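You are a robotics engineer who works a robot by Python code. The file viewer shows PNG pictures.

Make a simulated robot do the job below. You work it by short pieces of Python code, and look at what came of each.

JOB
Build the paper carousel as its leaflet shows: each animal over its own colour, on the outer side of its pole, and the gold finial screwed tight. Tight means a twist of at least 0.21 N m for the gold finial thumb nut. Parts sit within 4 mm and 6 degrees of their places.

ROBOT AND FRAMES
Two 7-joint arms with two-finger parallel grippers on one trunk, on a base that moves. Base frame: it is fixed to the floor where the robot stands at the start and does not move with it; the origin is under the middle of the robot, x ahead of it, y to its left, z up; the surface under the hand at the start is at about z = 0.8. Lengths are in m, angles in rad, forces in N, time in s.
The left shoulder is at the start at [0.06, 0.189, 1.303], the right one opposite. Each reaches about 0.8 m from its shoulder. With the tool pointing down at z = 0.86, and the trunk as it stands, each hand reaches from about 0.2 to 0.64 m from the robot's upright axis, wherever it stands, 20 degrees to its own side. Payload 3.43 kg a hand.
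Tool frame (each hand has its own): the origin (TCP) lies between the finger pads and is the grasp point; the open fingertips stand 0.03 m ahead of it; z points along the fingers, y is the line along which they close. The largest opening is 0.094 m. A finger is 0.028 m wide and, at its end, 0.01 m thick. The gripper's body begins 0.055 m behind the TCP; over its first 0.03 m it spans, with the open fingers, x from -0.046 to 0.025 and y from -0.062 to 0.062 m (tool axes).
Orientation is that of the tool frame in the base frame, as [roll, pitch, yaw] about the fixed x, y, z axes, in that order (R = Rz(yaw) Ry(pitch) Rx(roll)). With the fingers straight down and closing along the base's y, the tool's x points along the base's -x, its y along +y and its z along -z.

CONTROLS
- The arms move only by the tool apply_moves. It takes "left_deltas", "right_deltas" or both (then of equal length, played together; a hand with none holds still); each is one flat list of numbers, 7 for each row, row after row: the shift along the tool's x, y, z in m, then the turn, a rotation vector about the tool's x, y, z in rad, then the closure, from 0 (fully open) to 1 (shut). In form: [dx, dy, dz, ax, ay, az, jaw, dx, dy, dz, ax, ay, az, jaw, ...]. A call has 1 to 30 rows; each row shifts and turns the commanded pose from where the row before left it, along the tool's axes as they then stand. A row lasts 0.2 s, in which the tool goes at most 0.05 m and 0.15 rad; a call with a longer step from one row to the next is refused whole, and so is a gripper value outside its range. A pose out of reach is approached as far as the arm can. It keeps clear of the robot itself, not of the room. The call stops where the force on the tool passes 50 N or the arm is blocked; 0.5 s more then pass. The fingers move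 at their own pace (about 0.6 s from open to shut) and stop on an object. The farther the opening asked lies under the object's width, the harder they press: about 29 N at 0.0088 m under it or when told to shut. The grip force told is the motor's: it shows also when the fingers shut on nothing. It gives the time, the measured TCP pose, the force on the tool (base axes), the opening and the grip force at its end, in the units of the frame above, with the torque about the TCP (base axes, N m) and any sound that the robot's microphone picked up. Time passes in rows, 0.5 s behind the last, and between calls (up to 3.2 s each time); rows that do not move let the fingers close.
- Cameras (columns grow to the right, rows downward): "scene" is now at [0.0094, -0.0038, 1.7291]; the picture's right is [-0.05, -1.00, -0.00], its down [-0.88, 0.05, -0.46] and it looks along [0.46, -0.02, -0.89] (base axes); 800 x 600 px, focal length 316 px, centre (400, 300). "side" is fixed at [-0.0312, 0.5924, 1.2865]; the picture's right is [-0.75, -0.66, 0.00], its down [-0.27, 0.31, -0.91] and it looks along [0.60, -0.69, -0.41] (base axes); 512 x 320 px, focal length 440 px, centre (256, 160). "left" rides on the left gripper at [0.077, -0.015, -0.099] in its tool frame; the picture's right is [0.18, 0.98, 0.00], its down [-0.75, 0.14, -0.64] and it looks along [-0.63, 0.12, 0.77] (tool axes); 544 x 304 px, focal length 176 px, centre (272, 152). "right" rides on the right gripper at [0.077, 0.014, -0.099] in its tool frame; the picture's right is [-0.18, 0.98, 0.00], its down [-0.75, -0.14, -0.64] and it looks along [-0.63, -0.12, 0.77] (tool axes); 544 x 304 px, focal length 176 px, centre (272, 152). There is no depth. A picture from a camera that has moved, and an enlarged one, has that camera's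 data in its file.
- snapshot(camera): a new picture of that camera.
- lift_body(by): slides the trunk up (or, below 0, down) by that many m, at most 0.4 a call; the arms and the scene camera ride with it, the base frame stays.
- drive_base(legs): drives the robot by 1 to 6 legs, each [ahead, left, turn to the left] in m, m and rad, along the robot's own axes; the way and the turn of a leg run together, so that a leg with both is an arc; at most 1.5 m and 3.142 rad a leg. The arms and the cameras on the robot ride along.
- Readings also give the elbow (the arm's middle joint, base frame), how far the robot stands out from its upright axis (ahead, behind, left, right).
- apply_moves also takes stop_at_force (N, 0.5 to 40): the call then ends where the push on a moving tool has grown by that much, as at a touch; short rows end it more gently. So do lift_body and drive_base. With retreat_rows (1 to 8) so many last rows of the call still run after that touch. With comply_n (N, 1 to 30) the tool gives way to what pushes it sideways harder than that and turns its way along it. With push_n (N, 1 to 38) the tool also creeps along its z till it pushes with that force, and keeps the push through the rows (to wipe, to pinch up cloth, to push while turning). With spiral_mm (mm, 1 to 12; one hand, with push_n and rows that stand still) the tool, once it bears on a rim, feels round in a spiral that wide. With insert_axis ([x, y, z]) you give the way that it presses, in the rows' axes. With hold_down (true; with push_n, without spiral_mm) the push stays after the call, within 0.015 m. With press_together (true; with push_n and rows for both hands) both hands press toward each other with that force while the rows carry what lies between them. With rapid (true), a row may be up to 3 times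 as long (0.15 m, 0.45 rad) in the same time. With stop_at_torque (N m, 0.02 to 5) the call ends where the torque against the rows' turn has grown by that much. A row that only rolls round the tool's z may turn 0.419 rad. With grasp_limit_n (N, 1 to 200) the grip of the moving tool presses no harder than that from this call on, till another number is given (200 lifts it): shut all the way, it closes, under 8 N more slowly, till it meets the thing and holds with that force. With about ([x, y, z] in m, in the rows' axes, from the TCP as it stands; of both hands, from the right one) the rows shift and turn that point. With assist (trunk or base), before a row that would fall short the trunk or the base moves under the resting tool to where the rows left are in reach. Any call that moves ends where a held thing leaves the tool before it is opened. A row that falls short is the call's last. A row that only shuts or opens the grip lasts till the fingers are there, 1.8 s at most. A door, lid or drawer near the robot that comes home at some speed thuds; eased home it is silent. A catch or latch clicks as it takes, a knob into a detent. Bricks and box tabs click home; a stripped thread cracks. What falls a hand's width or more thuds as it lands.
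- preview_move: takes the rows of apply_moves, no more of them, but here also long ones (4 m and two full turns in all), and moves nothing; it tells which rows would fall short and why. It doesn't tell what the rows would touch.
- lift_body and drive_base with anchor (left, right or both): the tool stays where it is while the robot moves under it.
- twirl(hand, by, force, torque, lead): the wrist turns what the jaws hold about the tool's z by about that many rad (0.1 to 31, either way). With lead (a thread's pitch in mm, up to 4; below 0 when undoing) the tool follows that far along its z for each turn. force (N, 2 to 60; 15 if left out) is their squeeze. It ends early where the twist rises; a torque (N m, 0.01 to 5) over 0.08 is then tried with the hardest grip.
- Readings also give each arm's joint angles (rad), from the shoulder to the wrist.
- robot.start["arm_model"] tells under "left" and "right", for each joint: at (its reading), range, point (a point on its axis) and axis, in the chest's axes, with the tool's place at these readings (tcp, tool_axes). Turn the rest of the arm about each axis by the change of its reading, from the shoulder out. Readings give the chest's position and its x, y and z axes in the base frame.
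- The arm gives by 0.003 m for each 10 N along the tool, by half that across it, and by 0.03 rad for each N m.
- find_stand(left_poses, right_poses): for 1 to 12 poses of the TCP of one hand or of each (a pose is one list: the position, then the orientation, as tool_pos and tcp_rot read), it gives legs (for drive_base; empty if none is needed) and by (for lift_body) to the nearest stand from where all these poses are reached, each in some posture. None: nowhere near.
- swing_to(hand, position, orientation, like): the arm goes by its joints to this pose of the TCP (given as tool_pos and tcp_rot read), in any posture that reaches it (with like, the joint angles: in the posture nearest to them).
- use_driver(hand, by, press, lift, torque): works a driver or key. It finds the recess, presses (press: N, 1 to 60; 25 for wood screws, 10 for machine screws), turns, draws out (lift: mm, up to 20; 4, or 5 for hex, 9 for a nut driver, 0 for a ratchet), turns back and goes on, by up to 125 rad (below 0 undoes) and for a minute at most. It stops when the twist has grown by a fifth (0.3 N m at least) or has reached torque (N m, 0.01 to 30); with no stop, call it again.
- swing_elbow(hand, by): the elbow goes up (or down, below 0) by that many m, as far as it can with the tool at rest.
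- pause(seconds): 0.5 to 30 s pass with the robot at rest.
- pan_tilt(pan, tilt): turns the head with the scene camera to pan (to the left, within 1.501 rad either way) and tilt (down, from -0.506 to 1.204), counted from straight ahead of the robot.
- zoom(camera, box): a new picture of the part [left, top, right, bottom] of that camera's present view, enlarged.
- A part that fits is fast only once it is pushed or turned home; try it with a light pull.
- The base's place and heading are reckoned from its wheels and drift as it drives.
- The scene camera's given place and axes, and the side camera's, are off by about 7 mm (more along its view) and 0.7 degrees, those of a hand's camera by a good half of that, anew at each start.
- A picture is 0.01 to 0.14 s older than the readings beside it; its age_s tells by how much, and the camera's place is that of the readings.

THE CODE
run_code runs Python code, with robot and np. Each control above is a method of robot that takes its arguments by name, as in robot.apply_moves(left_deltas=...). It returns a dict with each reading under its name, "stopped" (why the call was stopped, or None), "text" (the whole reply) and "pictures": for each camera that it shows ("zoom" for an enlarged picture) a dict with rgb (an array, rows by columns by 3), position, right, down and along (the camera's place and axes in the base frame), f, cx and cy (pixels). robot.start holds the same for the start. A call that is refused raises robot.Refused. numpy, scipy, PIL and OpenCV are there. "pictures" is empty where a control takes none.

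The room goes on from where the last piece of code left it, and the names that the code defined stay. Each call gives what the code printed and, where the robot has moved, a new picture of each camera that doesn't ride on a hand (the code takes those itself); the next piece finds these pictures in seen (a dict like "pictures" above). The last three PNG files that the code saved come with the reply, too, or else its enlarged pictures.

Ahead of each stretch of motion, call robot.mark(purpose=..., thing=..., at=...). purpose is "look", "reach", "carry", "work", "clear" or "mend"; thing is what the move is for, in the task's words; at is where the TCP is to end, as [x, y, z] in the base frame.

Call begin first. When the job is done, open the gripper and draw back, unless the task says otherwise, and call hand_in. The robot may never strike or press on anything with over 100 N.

Request:
begin()

```text
The code runs in /workdir/runs/start0.
t: 0.0
left_tool_pos: [0.3333, 0.1076, 1.1387]
left_tcp_rot: [-3.14, 0.0, -3.141]
left_contact_force: [0.1, -0.1, 0.5]
left_ft_torque: [0.01, -0.02, 0.0]
left_gripper_width: 0.0941
left_finger_force: 0.1
left_joint angles: [-0.291, 0.162, 0.401, 2.145, 0.002, 0.431, 0.29]
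left_elbow: [0.1947, 0.1494, 1.574]
right_tool_pos: [0.3067, -0.1704, 1.0521]
right_tcp_rot: [-3.14, -0.002, -3.141]
right_contact_force: [-0.4, -0.1, 0.1]
right_ft_torque: [0.01, 0.01, -0.02]
right_gripper_width: 0.0939
right_finger_force: 0.2
right_joint angles: [-0.075, 0.138, 0.84, 2.021, 0.0, 0.141, 0.075]
right_elbow: [0.2356, -0.1761, 1.5204]
trunk travel left (down, up): [-0.875, 0.115]
robot x, y, heading: [0.0022, 0.0007, 0.002]
stands out: [0.384, 0.23, 0.27, 0.259]
chest position: [0.001, 0.0001, 1.3022]
chest axes: [[1.0, 0.0, -0.0011], [0.0, 1.0, 0.0002], [0.0011, -0.0002, 1.0]]
head pan, tilt: [-0.052, 1.087]
at 0 s; pictures: scene, side
```

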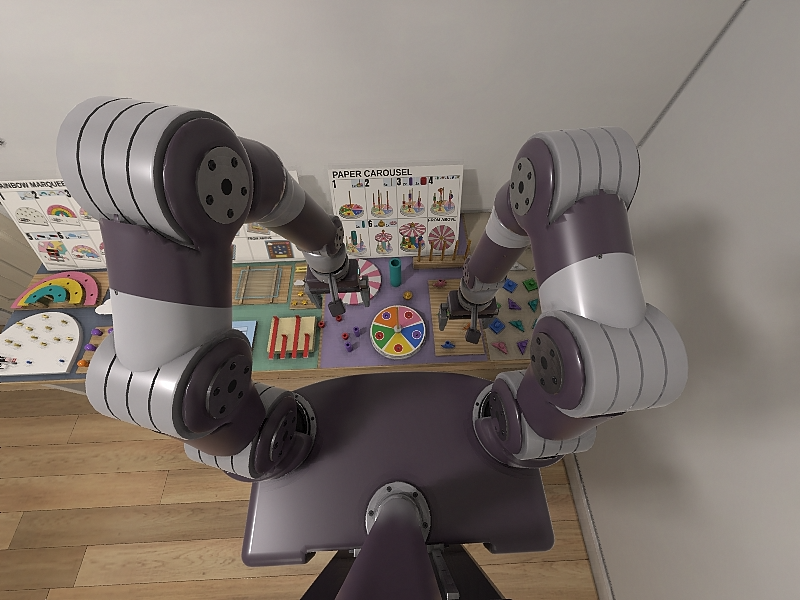

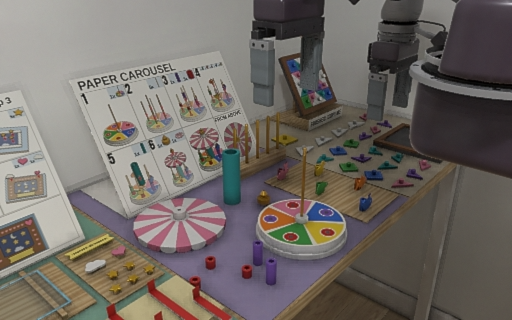

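```python
from PIL import Image
import os
def save(p, name, scale=1):
    im = Image.fromarray(np.asarray(p['rgb']).astype(np.uint8))
    if scale!=1: im = im.resize((int(im.width*scale), int(im.height*scale)), Image.LANCZOS)
    im.save(name)
z1 = robot.zoom(camera='scene', box=[325,160,470,265])
print(z1.keys()); 
p=z1['pictures']['zoom']; print({k:(v if k!='rgb' else v.shape) for k,v in p.items()})
save(p,'leaf.png')
z2 = robot.zoom(camera='scene', box=[310,240,500,370])
save(z2['pictures']['zoom'],'parts.png')
z3 = robot.zoom(camera='side', box=[60,45,270,220])
save(z3['pictures']['zoom'],'leaf_side.png')
print(robot.start.keys())
print(robot.start['arm_model'])
```

```text
dict_keys(['stopped', 'text', '5.52 times; it has an f, cx and cy of its own', 'pictures'])
{'position': array([ 0.0094, -0.0038,  1.7291]), 'right': array([-5.250e-02, -9.986e-01, -1.000e-04]), 'down': array([-0.8848,  0.0465, -0.4637]), 'along': array([ 0.4631, -0.0242, -0.886 ]), 'f': 1741.4, 'cx': 413.8, 'cy': 782.8, 'age_s': 0.039, 'rgb': (600, 800, 3)}
dict_keys(['stopped', 'text', 't', 'left_tool_pos', 'left_tcp_rot', 'left_contact_force', 'left_ft_torque', 'left_gripper_width', 'left_finger_force', 'left_joint angles', 'left_elbow', 'right_tool_pos', 'right_tcp_rot', 'right_contact_force', 'right_ft_torque', 'right_gripper_width', 'right_finger_force', 'right_joint angles', 'right_elbow', 'trunk travel left (down, up)', 'robot x, y, heading', 'stands out', 'chest position', 'chest axes', 'head pan, tilt', 'pictures', 'arm_model'])
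{'left': {'at': [-0.29199, 0.16197, 0.40212, 2.14518, 0.00192, 0.43092, 0.2899], 'range': [[-2.25147, 2.25147], [-0.31416, 2.70526], [-0.45379, 1.65806], [0.03491, 2.56563], [-2.86234, 2.86234], [-2.00713, 0.95993], [-3.00197, 3.00197]], 'point': [[0.0587, 0.189, -0.0996], [0.0586, 0.1891, 0.0004], [0.083, 0.1817, 0.1571], [0.1922, 0.1489, 0.2729], [0.2571, 0.1293, 0.2089], [0.3311, 0.1071, 0.042], [0.3313, 0.107, -0.028]], 'axis': [[-0.0011, 0.0002, 1.0], [0.2879, 0.9577, 0.0001], [0.2879, 0.9577, 0.0001], [0.2879, 0.9577, 0.0001], [-0.4022, 0.1208, 0.9075], [0.2861, 0.9582, -0.0007], [-0.0021, 0.0014, 1.0]], 'slides': [False, False, False, False, False, False, False], 'tcp': [0.3316, 0.1069, -0.163], 'tool_axes': [[-1.0, 0.0002, -0.0021], [0.0002, 1.0, -0.0014], [0.0021, -0.0014, -1.0]]}, 'right': {'at': [-0.0747, 0.13858, 0.84038, 2.02179, -0.00035, 0.14085, 0.07505], 'range': [[-2.25147, 2.25147], [-0.31416, 2.70526], [-0.45379, 1.65806], [0.03491, 2.56563], [-2.86234, 2.86234], [-2.00713, 0.95993], [-3.00197, 3.00197]], 'point': [[0.0587, -0.1886, -0.0995], [0.0586, -0.1886, 0.0005], [0.0803, -0.1869, 0.1578], [0.2309, -0.1757, 0.2177], [0.2774, -0.1722, 0.1369], [0.3033, -0.1703, -0.0451], [0.3034, -0.1703, -0.1151]], 'axis': [[0.0011, -0.0002, -1.0], [-0.0746, 0.9972, -0.0003], [-0.0746, 0.9972, -0.0003], [-0.0746, 0.9972, -0.0003], [0.141, 0.0103, -0.99], [-0.075, 0.9972, -0.0003], [0.001, -0.0002, -1.0]], 'slides': [False, False, False, False, False, False, False], 'tcp': [0.3035, -0.1703, -0.2501], 'tool_axes': [[-1.0, -0.0001, -0.001], [-0.0001, 1.0, -0.0002], [0.001, -0.0002, -1.0]]}}
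at 0 s; pictures: leaf.png, parts.png, leaf_side.png
```

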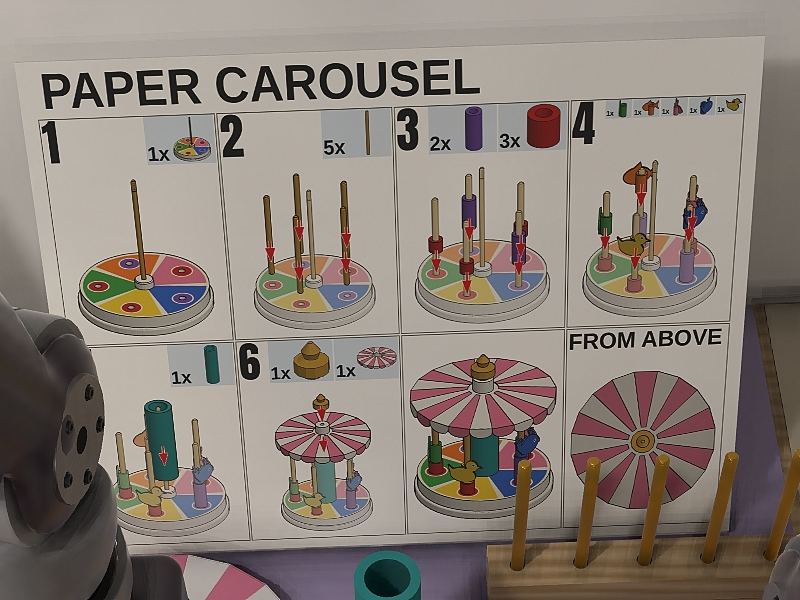

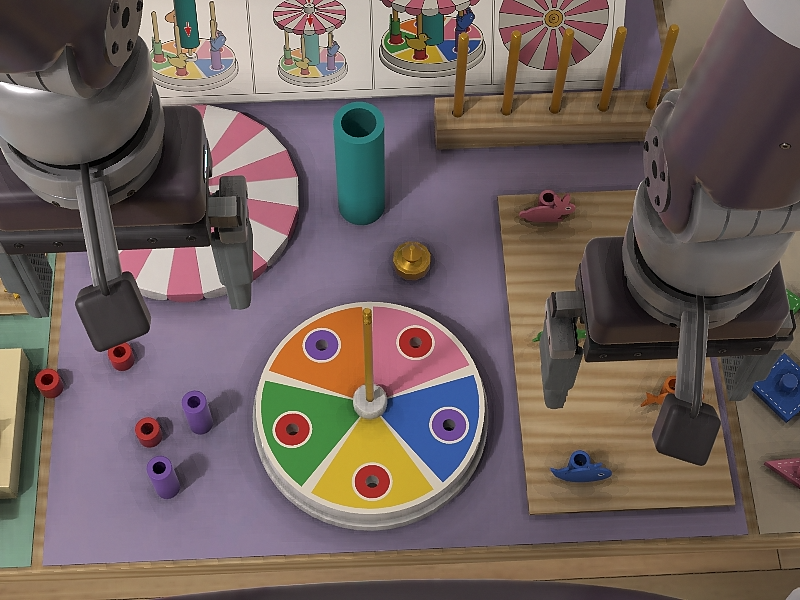

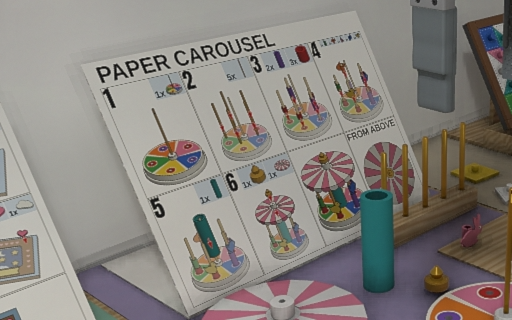

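```python
def zoom(cam, box, name=None, scale=1):
    r = robot.zoom(camera=cam, box=list(box))
    p = r['pictures']['zoom']
    if name: save(p,name,scale)
    return p
a=zoom('scene',[392,172,464,226],'a.png',1.5)
b=zoom('scene',[360,212,432,262],'b.png',1.5)
c=zoom('scene',[330,174,400,226],'c.png',1.5)
print(a['rgb'].shape)
```

```text
(600, 800, 3)
at 0 s; pictures: a.png, b.png, c.png
```

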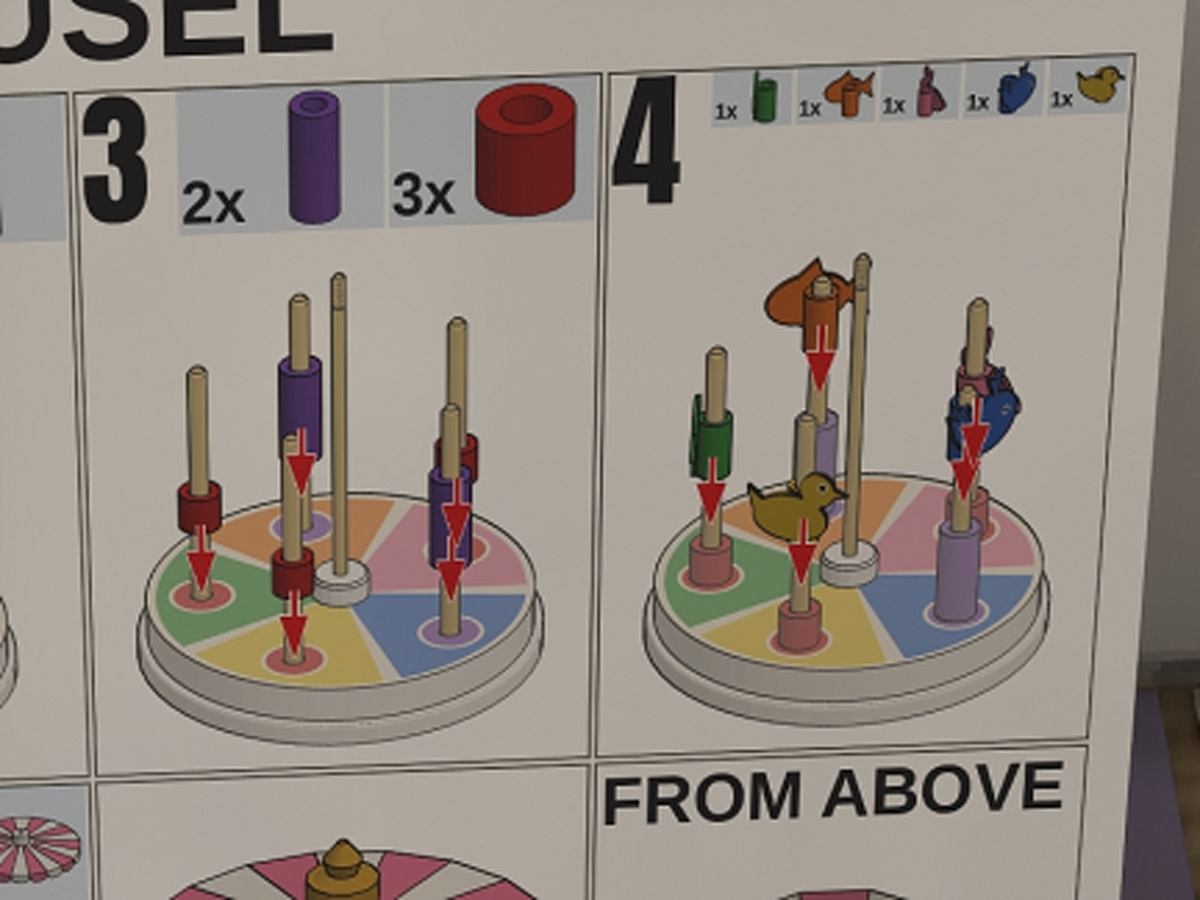

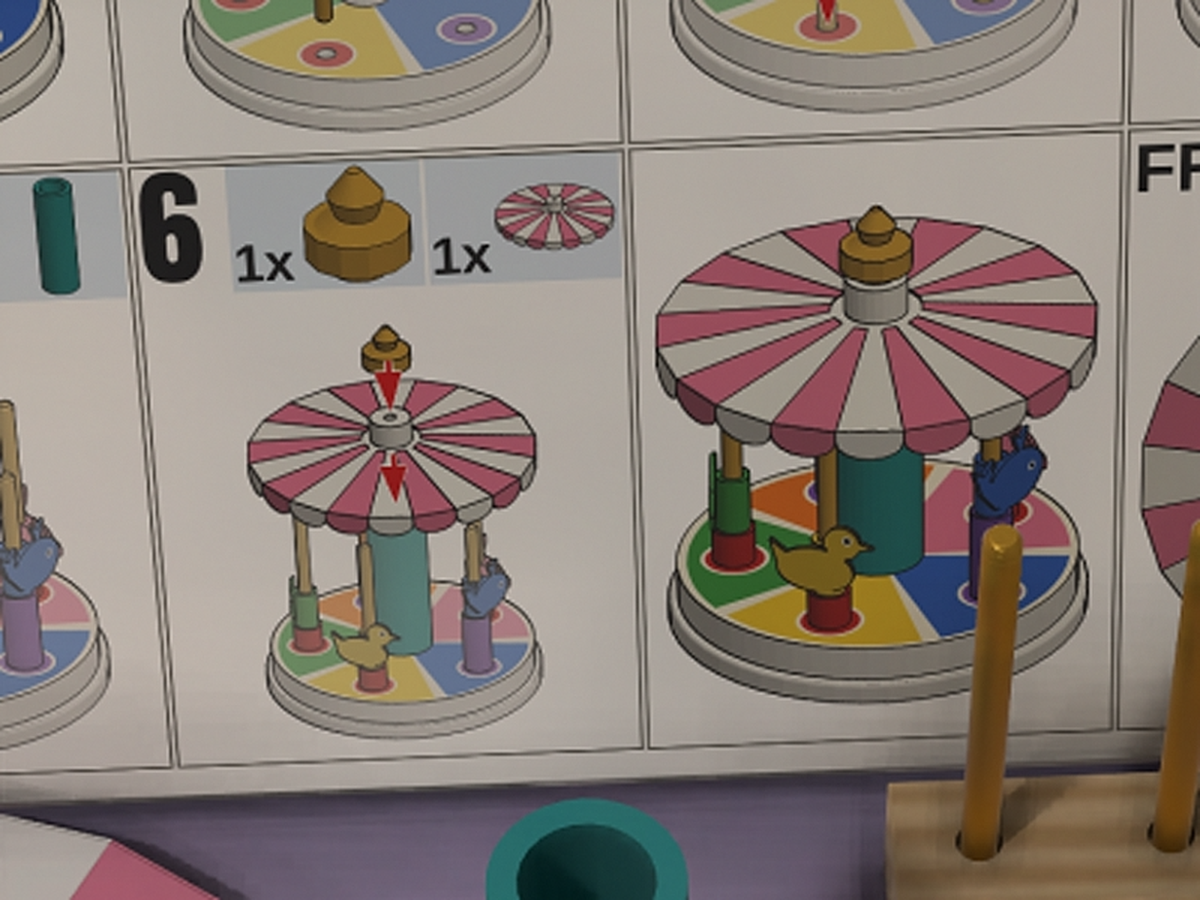

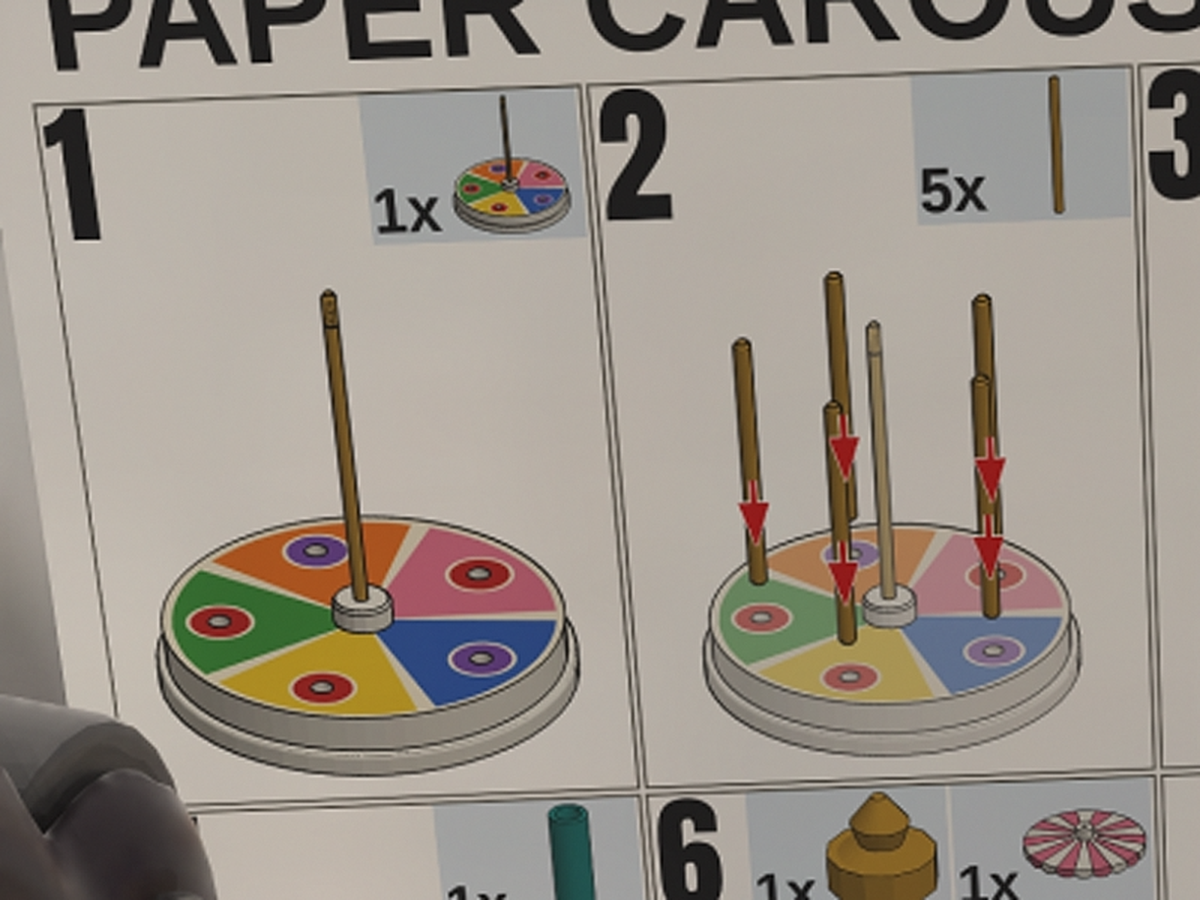

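```python
a=zoom('side',[170,130,400,305],'a.png',2)
L=robot.snapshot(camera='left')['pictures']['left']; save(L,'b.png',2)
R_=robot.snapshot(camera='right')['pictures']['right']; save(R_,'c.png',2)
print({k:v for k,v in L.items() if k!='rgb'})
print({k:v for k,v in R_.items() if k!='rgb'})
for c in ['scene','side']:
    print({k:v for k,v in robot.start['pictures'][c].items() if k!='rgb'})
```

```text
{'position': array([0.2569, 0.0931, 1.2381]), 'right': array([-0.1837,  0.983 , -0.0027]), 'down': array([0.7525, 0.1423, 0.6431]), 'along': array([ 0.6325,  0.1161, -0.7658]), 'f': 175.6, 'cx': 272.0, 'cy': 152.0, 'age_s': 0.03}
{'position': array([ 0.2287, -0.1554,  1.1506]), 'right': array([1.836e-01, 9.830e-01, 6.000e-04]), 'down': array([ 0.7545, -0.1412,  0.641 ]), 'along': array([ 0.6301, -0.1172, -0.7676]), 'f': 175.6, 'cx': 272.0, 'cy': 152.0, 'age_s': 0.035}
{'position': array([ 0.0094, -0.0038,  1.7291]), 'right': array([-5.250e-02, -9.986e-01, -1.000e-04]), 'down': array([-0.8848,  0.0465, -0.4637]), 'along': array([ 0.4631, -0.0242, -0.886 ]), 'f': 315.6, 'cx': 400.0, 'cy': 300.0, 'age_s': 0.039}
{'position': array([-0.0312,  0.5924,  1.2865]), 'right': array([-0.7543, -0.6565,  0.    ]), 'down': array([-0.2699,  0.3101, -0.9116]), 'along': array([ 0.5985, -0.6876, -0.4112]), 'f': 439.6, 'cx': 256.0, 'cy': 160.0, 'age_s': 0.089}
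at 0 s; pictures: a.png, b.png, c.png
```

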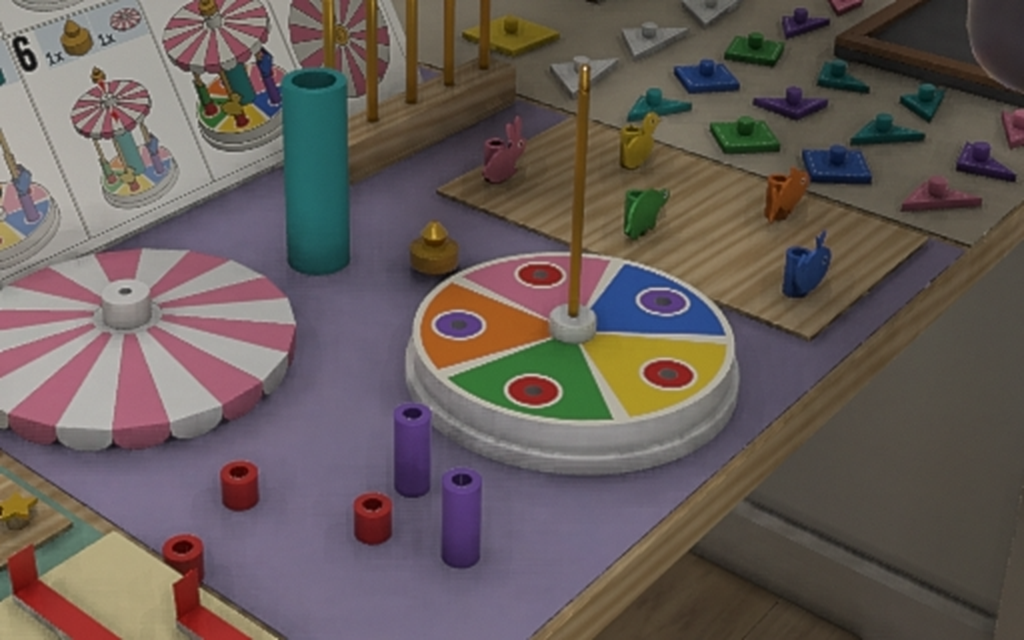

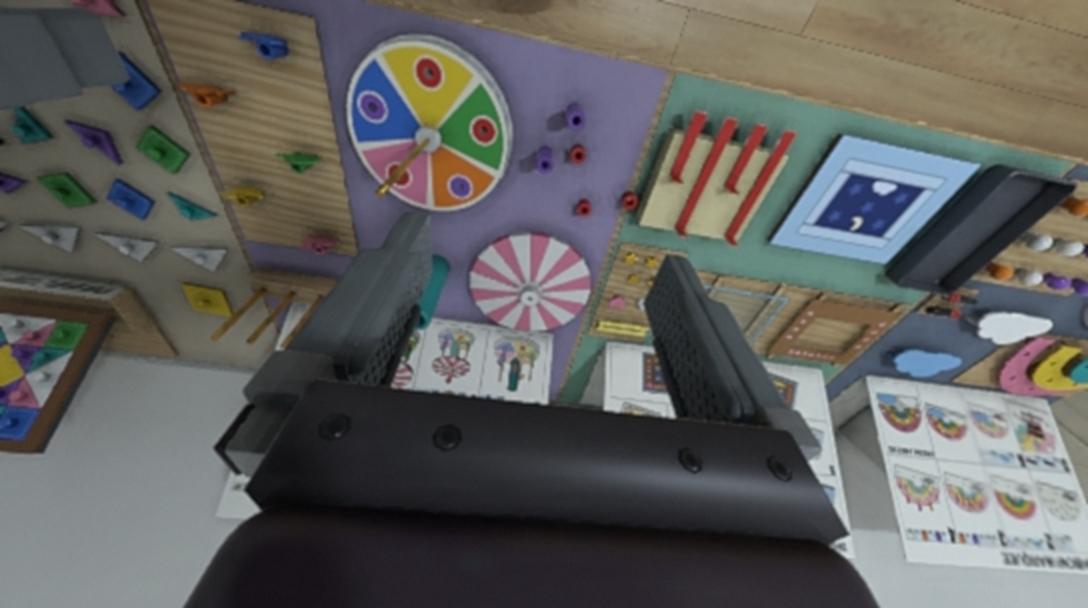

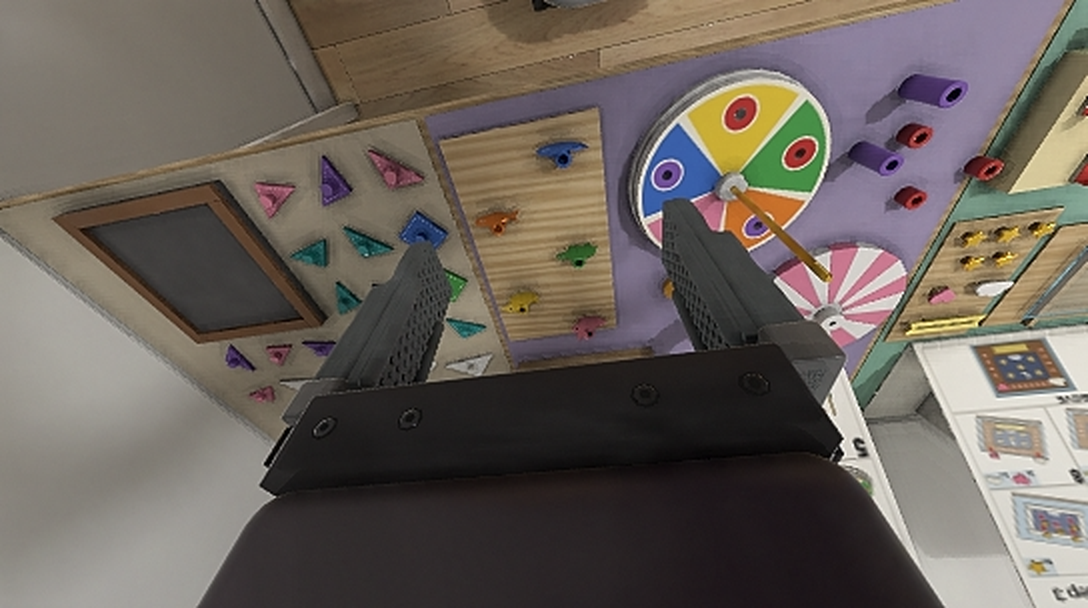

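```python
from scipy.spatial.transform import Rotation as Rot
import cv2
def camM(p): return np.array([p['right'],p['down'],p['along']],float)
def proj(p,X):
    X=np.atleast_2d(X); c=(X-np.array(p['position']))@camM(p).T
    return np.c_[p['cx']+p['f']*c[:,0]/c[:,2], p['cy']+p['f']*c[:,1]/c[:,2]]
def ray(p,u,v):
    d=camM(p).T@np.array([(u-p['cx'])/p['f'],(v-p['cy'])/p['f'],1.0]); return d/np.linalg.norm(d)
def onz(p,u,v,z):
    d=ray(p,u,v); o=np.array(p['position']); return o+d*(z-o[2])/d[2]
def tri(obs):
    A=np.zeros((3,3)); b=np.zeros(3)
    for p,u,v in obs:
        d=ray(p,u,v); P=np.eye(3)-np.outer(d,d); A+=P; b+=P@np.array(p['position'])
    X=np.linalg.solve(A,b)
    res=[np.linalg.norm(np.cross(X-np.array(p['position']),ray(p,u,v))) for p,u,v in obs]
    return X,res
S1=zoom('scene',[360,292,440,372],'a.png',1.5)
R1=zoom('right',[300,25,450,150],'b.png',2)
L1=zoom('left',[160,10,330,130],'c.png',2)
for p in (S1,R1,L1): print(p['rgb'].shape,p['f'],p['cx'],p['cy'])
```

```text
(600, 800, 3) 2367.3 400.0 60.0
(304, 544, 3) 427.0 21.5 308.9
(304, 544, 3) 444.8 340.4 359.7
at 0 s; pictures: a.png, b.png, c.png
```

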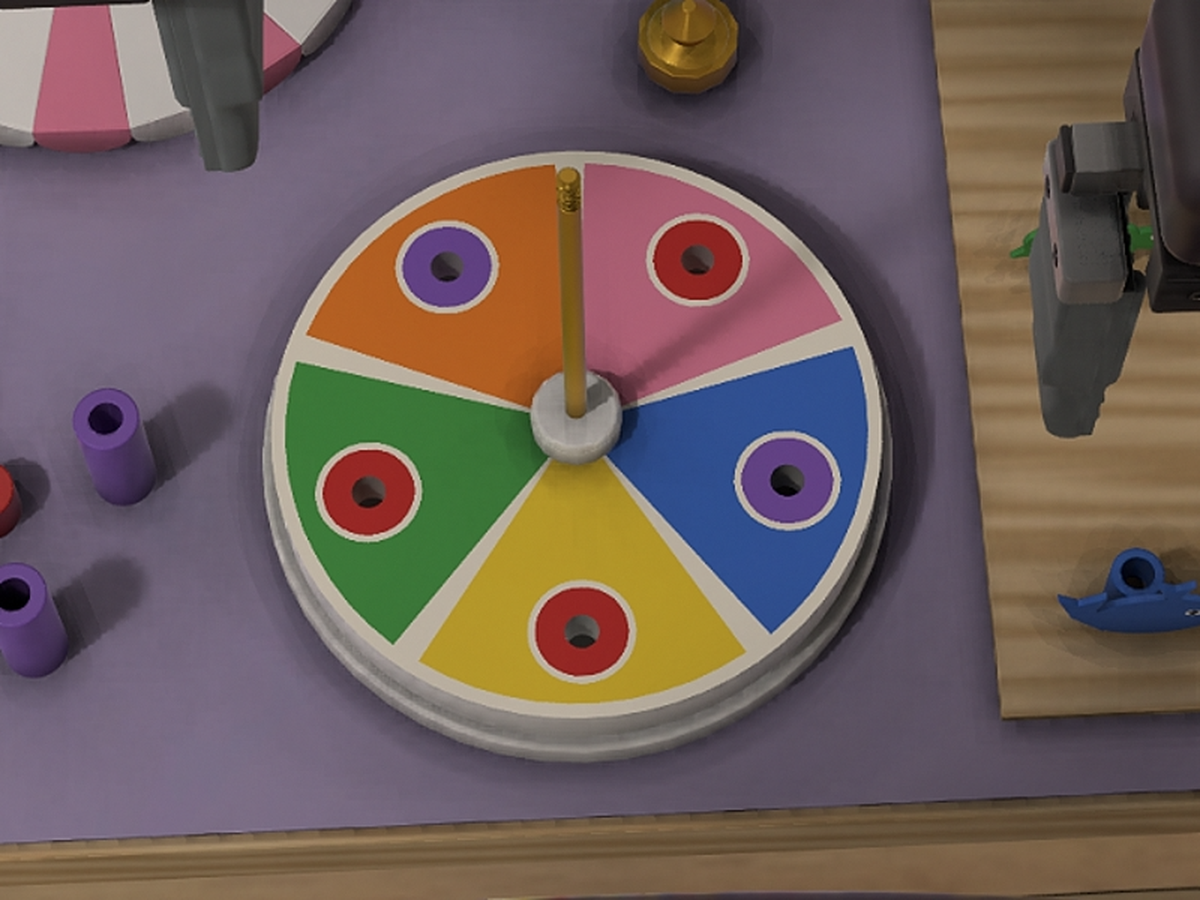

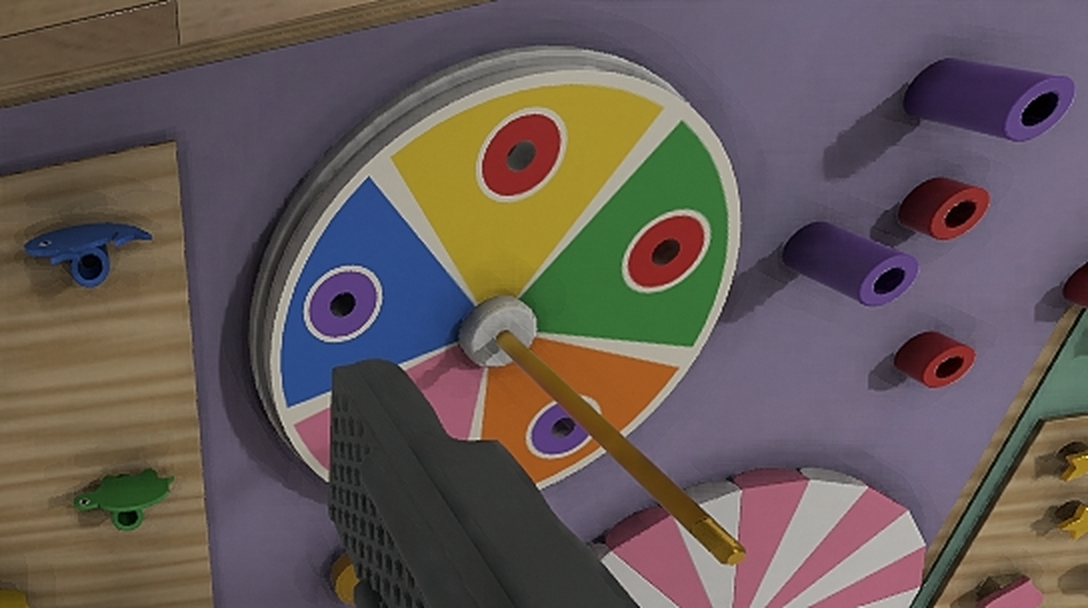

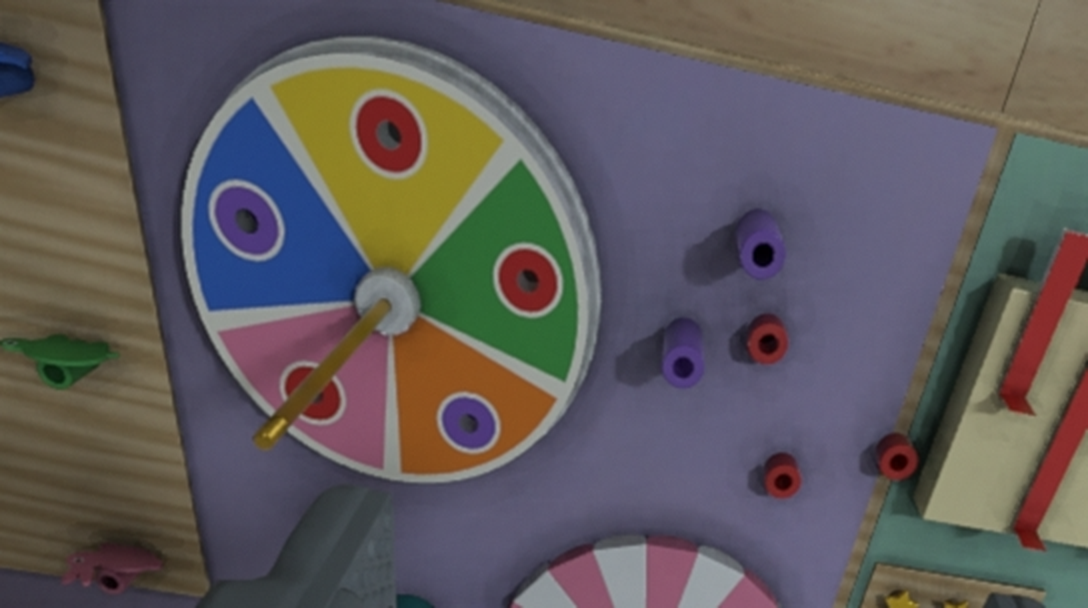

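```python
D1=a
S2=zoom('scene',[385,235,475,302],'a.png',1.5)
D2=zoom('side',[215,100,345,200],'b.png',2)
R2=zoom('right',[220,55,320,180],'c.png',2)
for p in (S2,D2,R2): print(p['rgb'].shape,p['f'],p['cx'],p['cy'])
```

```text
(600, 800, 3) 2805.6 133.3 580.0
(320, 512, 3) 1406.7 179.2 192.0
(304, 544, 3) 427.0 276.9 235.9
at 0 s; pictures: a.png, b.png, c.png
```

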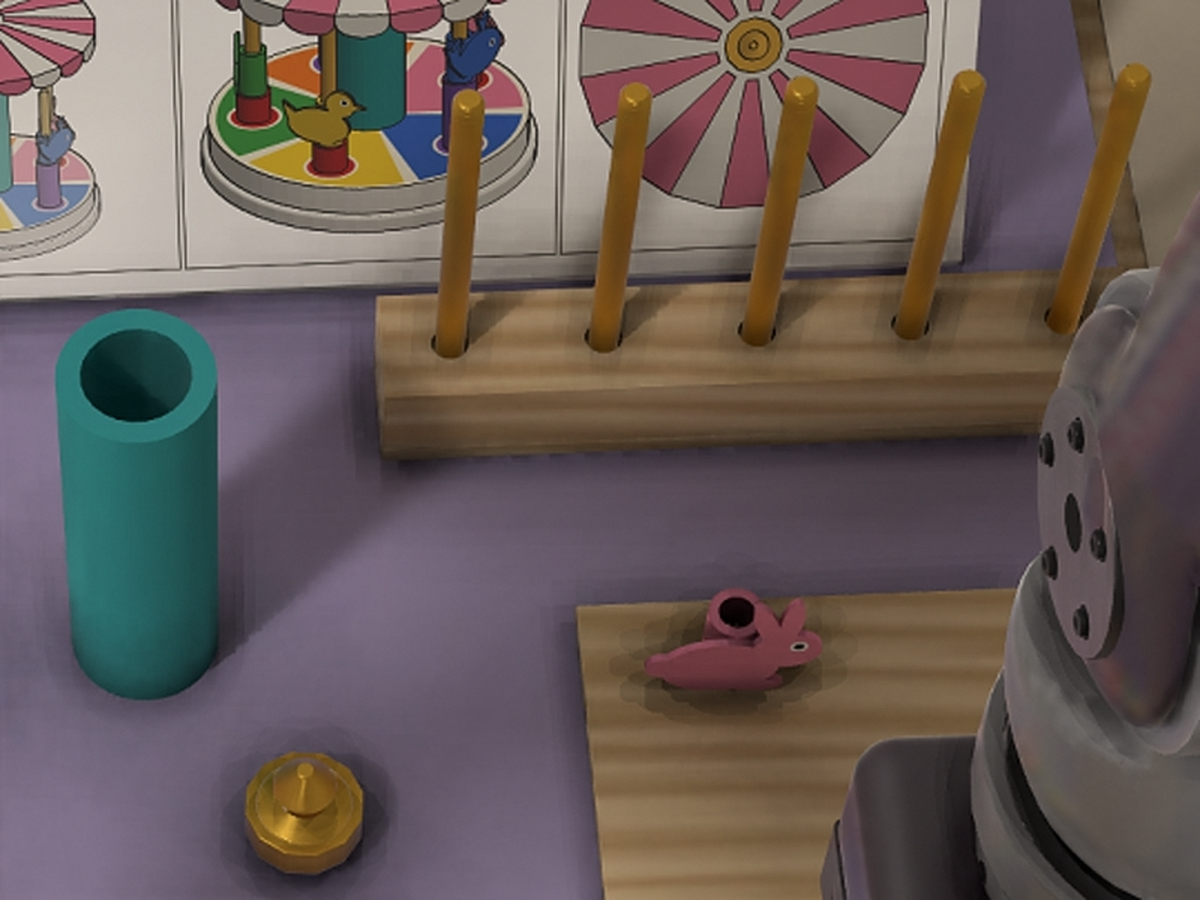

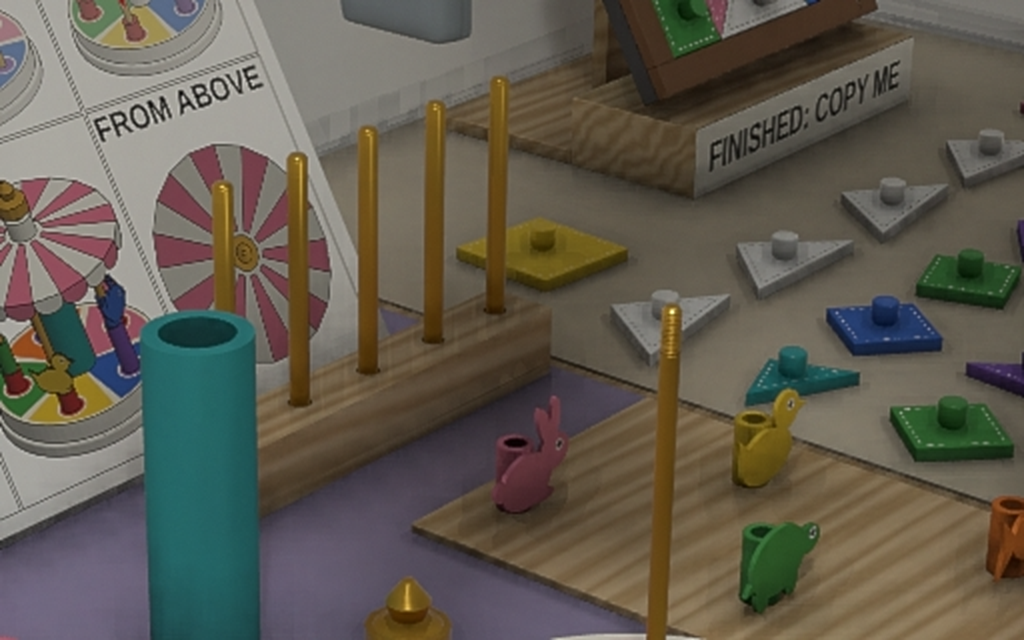

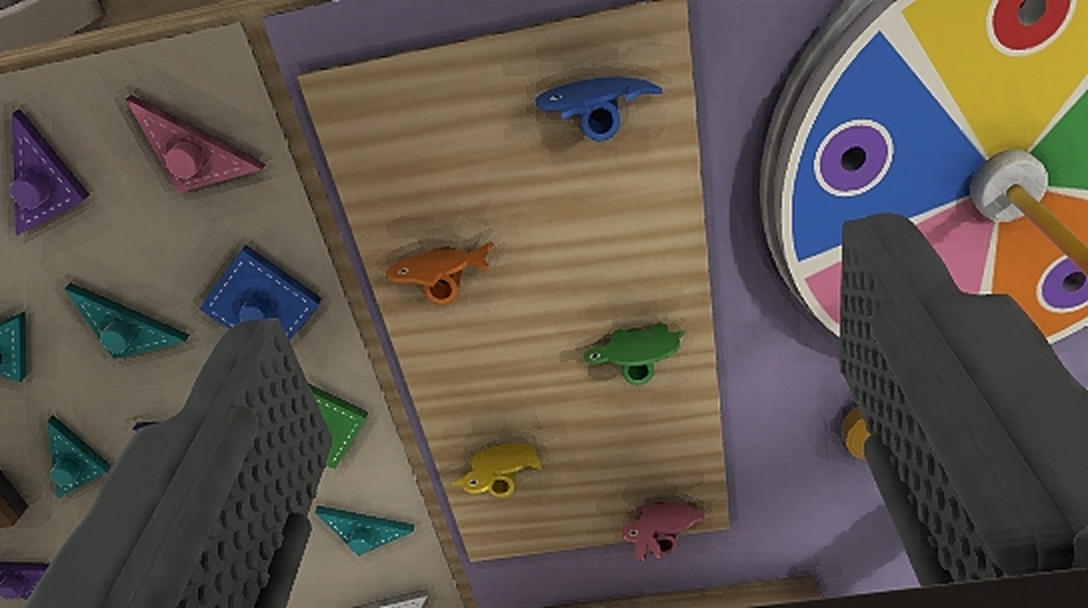

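```python
from scipy.optimize import least_squares
Z2=z2['pictures']['zoom']
OBS=[] # (camname, pic, name, u, v, sigma_px)
def add(cam,p,scale,d,s=1.0):
    for k,(u,v) in d.items(): OBS.append((cam,p,k,u/scale,v/scale,s))
add('scene',S1,1.5,dict(ho=(447,266),hp=(697,259),hb=(787,481),hy=(582,631),hg=(368,491),sp=(568,176),pA=(106,416),pB=(14,593),ab=(1137,573)),1.0)
add('right',R1,2,dict(hy=(521,155),hg=(666,252),hb=(343,304),ho=(563,427),sp=(737,556),pB=(1041,107),r1=(961,212),pA=(889,281),r2=(950,366)),0.6)
add('left',L1,2,dict(hy=(388,133),hg=(528,280),ho=(468,423),hb=(246,220),sp=(262,442),pB=(763,254),pA=(683,367),r1=(768,343),r2=(783,481),r3=(899,461),ag=(56,374),ap=(111,582)),0.6)
add('side',D1,2,dict(hp=(540,274),hb=(662,301),hy=(668,374),hg=(534,391),ho=(459,325),sp=(585,64),pA=(412,412),pB=(462,479),r1=(372,503),r2=(239,471),r3=(183,545),col=(315,79),fin=(434,223),can=(125,291),ab=(799,252),ao=(777,180)),0.6)
add('scene',S2,1.5,dict(t0=(468,98),t1=(635,92),t2=(801,86),t3=(968,80),t4=(1134,74),b0=(450,343),b1=(604,337),b2=(756,331),b3=(910,325),b4=(1063,319),col=(136,375),fin=(305,771),ap=(737,611)),1.5)
add('side',D2,2,dict(t0=(222,184),t1=(297,156),t2=(368,130),t3=(435,104),t4=(499,80),b1=(300,401),b2=(368,370),b3=(433,340),b4=(495,310),col=(198,329),fin=(409,579),ap=(513,442),ay=(752,419),ag=(759,529),sp=(672,308)),0.8)
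add('right',R2,2,dict(ab=(601,121),ao=(442,290),ag=(640,372),ay=(502,486),ap=(665,544)),0.6)
add('scene',Z2,1,dict(r3=(47,380),r2=(120,354),r1=(147,429),pA=(193,402),pB=(159,468),ao=(671,384)),1.0)
add('left',L,2,dict(can=(530,298)),0.6)
add('right',R_,2,dict(can=(830,323)),0.6)
CAMS=['scene','side','left','right']
SIG={'scene':(0.005,0.008),'side':(0.005,0.008),'left':(0.0025,0.0045),'right':(0.0025,0.0045)}
def corr(p,c):
    M=camM(p); q=dict(p)
    q['position']=np.array(p['position'])+M.T@c[:3]
    M2=(M.T@Rot.from_rotvec(c[3:6]).as_matrix()).T
    q['right'],q['down'],q['along']=M2
    return q
def bundle(OBS,extra=None,verbose=True):
    names=sorted({o[2] for o in OBS if sum(1 for q in OBS if q[2]==o[2])>1})
    O=[o for o in OBS if o[2] in names]
    X0=np.array([tri([(o[1],o[3],o[4]) for o in O if o[2]==n])[0] for n in names])
    def f(x):
        C={c:x[6*i:6*i+6] for i,c in enumerate(CAMS)}
        P=dict(zip(names,x[24:].reshape(-1,3)))
        r=[]; cache={}
        for cam,p,n,u,v,s in O:
            if id(p) not in cache: cache[id(p)]=corr(p,C[cam])
            r+=list((proj(cache[id(p)],P[n])[0]-[u,v])/s)
        for c in CAMS: r+=list(C[c][:3]/SIG[c][0])+list(C[c][3:]/SIG[c][1])
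        if extra: r+=extra(P)
        return np.array(r)
    s=least_squares(f,np.r_[np.zeros(24),X0.ravel()],x_scale=0.001,loss='soft_l1',f_scale=2)
    C={c:s.x[6*i:6*i+6] for i,c in enumerate(CAMS)}
    P=dict(zip(names,s.x[24:].reshape(-1,3)))
    cov=np.linalg.inv(s.jac.T@s.jac); sd=np.sqrt(np.diag(cov))[24:].reshape(-1,3)
    if verbose:
        for c in CAMS: print(c,np.round(C[c],4))
        for n,d in zip(names,sd): print(n,np.round(P[n],4),np.round(d*1000,1))
        r=s.fun[:2*len(O)].reshape(-1,2)
        print('rms',r.std(), [(o[0],o[2],np.round(q,1)) for o,q in zip(O,r) if np.abs(q).max()>2])
    return C,P
def ex(P):
    r=[]
    for grp in (['hy','hg','ho','hb','hp'],['pA','pB'],['r1','r2'],['ab','ao','ag','ay','ap'],['t0','t1','t2','t3','t4']):
        m=np.mean([P[k][2] for k in grp]); r+=[(P[k][2]-m)/0.0002 for k in grp]
    cen=np.mean([P[k] for k in ['hy','hg','ho','hb','hp']],0)
    r+=list((P['sp'][:2]-cen[:2])/0.0004)
    return r
C,P=bundle(OBS,ex)
```

```text
scene [ 0.0036  0.0004 -0.0054  0.0056 -0.011  -0.0047]
side [-0.002   0.0004  0.0041 -0.0023 -0.0029 -0.001 ]
left [ 0.0009 -0.0034  0.0008 -0.0028 -0.0018  0.0024]
right [ 0.0008  0.0026 -0.0005  0.0025 -0.0058 -0.0028]
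ab [ 0.3317 -0.1584  0.8319] [2.2 2.2 3.3]
ag [ 0.4424 -0.1576  0.8319] [2.7 2.3 3.3]
ao [ 0.3872 -0.2329  0.8318] [2.5 2.6 3.3]
ap [ 0.5517 -0.1579  0.8318] [3.2 2.5 3.3]
ay [ 0.4964 -0.233   0.8319] [3.  2.7 3.3]
b1 [ 0.6364 -0.1327  0.8318] [3.7 2.6 3.5]
b2 [ 0.6364 -0.1723  0.8315] [3.7 2.7 3.6]
b3 [ 0.6367 -0.2126  0.8311] [3.8 2.9 3.6]
b4 [ 0.6364 -0.2524  0.8316] [3.8 3.  3.7]
can [0.5774 0.1297 0.8393] [3.3 2.3 3.3]
col [ 0.569  -0.0104  0.9205] [3.1 2.1 2.9]
fin [ 0.5101 -0.0479  0.8332] [2.9 2.2 3.3]
hb [ 0.3637 -0.0668  0.8288] [2.3 2.  3.2]
hg [0.3656 0.0473 0.8287] [2.2 1.9 3.2]
ho [0.4323 0.0243 0.8287] [2.5 2.  3.2]
hp [ 0.4312 -0.0461  0.8288] [2.5 2.  3.2]
hy [ 0.3231 -0.0093  0.8287] [2.1 1.9 3.2]
pA [0.3842 0.1172 0.8442] [2.3 2.  3.1]
pB [0.3347 0.1405 0.8442] [2.2 2.  3.1]
r1 [0.3751 0.1549 0.8184] [2.3 2.1 3.2]
r2 [0.4383 0.1784 0.8184] [2.6 2.2 3.3]
r3 [0.4177 0.2315 0.8189] [2.5 2.3 3.3]
sp [ 0.3832 -0.0102  0.9799] [2.2 1.8 2.4]
t0 [ 0.6372 -0.0926  0.9314] [3.6 2.4 3. ]
t1 [ 0.637  -0.1326  0.9314] [3.6 2.5 3. ]
t2 [ 0.6368 -0.1723  0.9314] [3.6 2.6 3. ]
t3 [ 0.6368 -0.2123  0.9314] [3.6 2.8 3. ]
t4 [ 0.6367 -0.2521  0.9314] [3.7 2.9 3. ]
rms 0.4589198864499049 []
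at 0 s; pictures: none, as the robot has not moved
```

```python
G1=zoom('scene',[430,275,510,350],'a.png',1.5)
G2=zoom('side',[230,0,440,125],'b.png',2.5)
G3=zoom('scene',[295,245,380,325],'c.png',1.5)
st=robot.start
def poseR(r,h): return np.array(r[h+'_tool_pos'],float), Rot.from_euler('xyz',r[h+'_tcp_rot']).as_matrix()
print(poseR(st,'right'), poseR(st,'left'))
print(st['text'])
```

```text
(array([ 0.3067, -0.1704,  1.0521]), array([[-9.99997824e-01, -5.95838107e-04, -1.99905189e-03],
       [-5.92652370e-04,  9.99998554e-01, -1.59383794e-03],
       [ 1.99999867e-03, -1.59264973e-03, -9.99996732e-01]])) (array([0.3333, 0.1076, 1.1387]), array([[-9.99999824e-01, -5.92652803e-04,  9.43891413e-07],
       [-5.92653555e-04,  9.99998556e-01, -1.59265264e-03],
       [ 1.05879118e-22, -1.59265292e-03, -9.99998732e-01]]))
t: 0.0
left_tool_pos: [0.3333, 0.1076, 1.1387]
left_tcp_rot: [-3.14, 0.0, -3.141]
left_contact_force: [0.1, -0.1, 0.5]
left_ft_torque: [0.01, -0.02, 0.0]
left_gripper_width: 0.0941
left_finger_force: 0.1
left_joint angles: [-0.291, 0.162, 0.401, 2.145, 0.002, 0.431, 0.29]
left_elbow: [0.1947, 0.1494, 1.574]
right_tool_pos: [0.3067, -0.1704, 1.0521]
right_tcp_rot: [-3.14, -0.002, -3.141]
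right_contact_force: [-0.4, -0.1, 0.1]
right_ft_torque: [0.01, 0.01, -0.02]
right_gripper_width: 0.0939
right_finger_force: 0.2
right_joint angles: [-0.075, 0.138, 0.84, 2.021, 0.0, 0.141, 0.075]
right_elbow: [0.2356, -0.1761, 1.5204]
trunk travel left (down, up): [-0.875, 0.115]
robot x, y, heading: [0.0022, 0.0007, 0.002]
stands out: [0.384, 0.23, 0.27, 0.259]
chest position: [0.001, 0.0001, 1.3022]
chest axes: [[1.0, 0.0, -0.0011], [0.0, 1.0, 0.0002], [0.0011, -0.0002, 1.0]]
head pan, tilt: [-0.052, 1.087]
at 0 s; pictures: a.png, b.png, c.png
```

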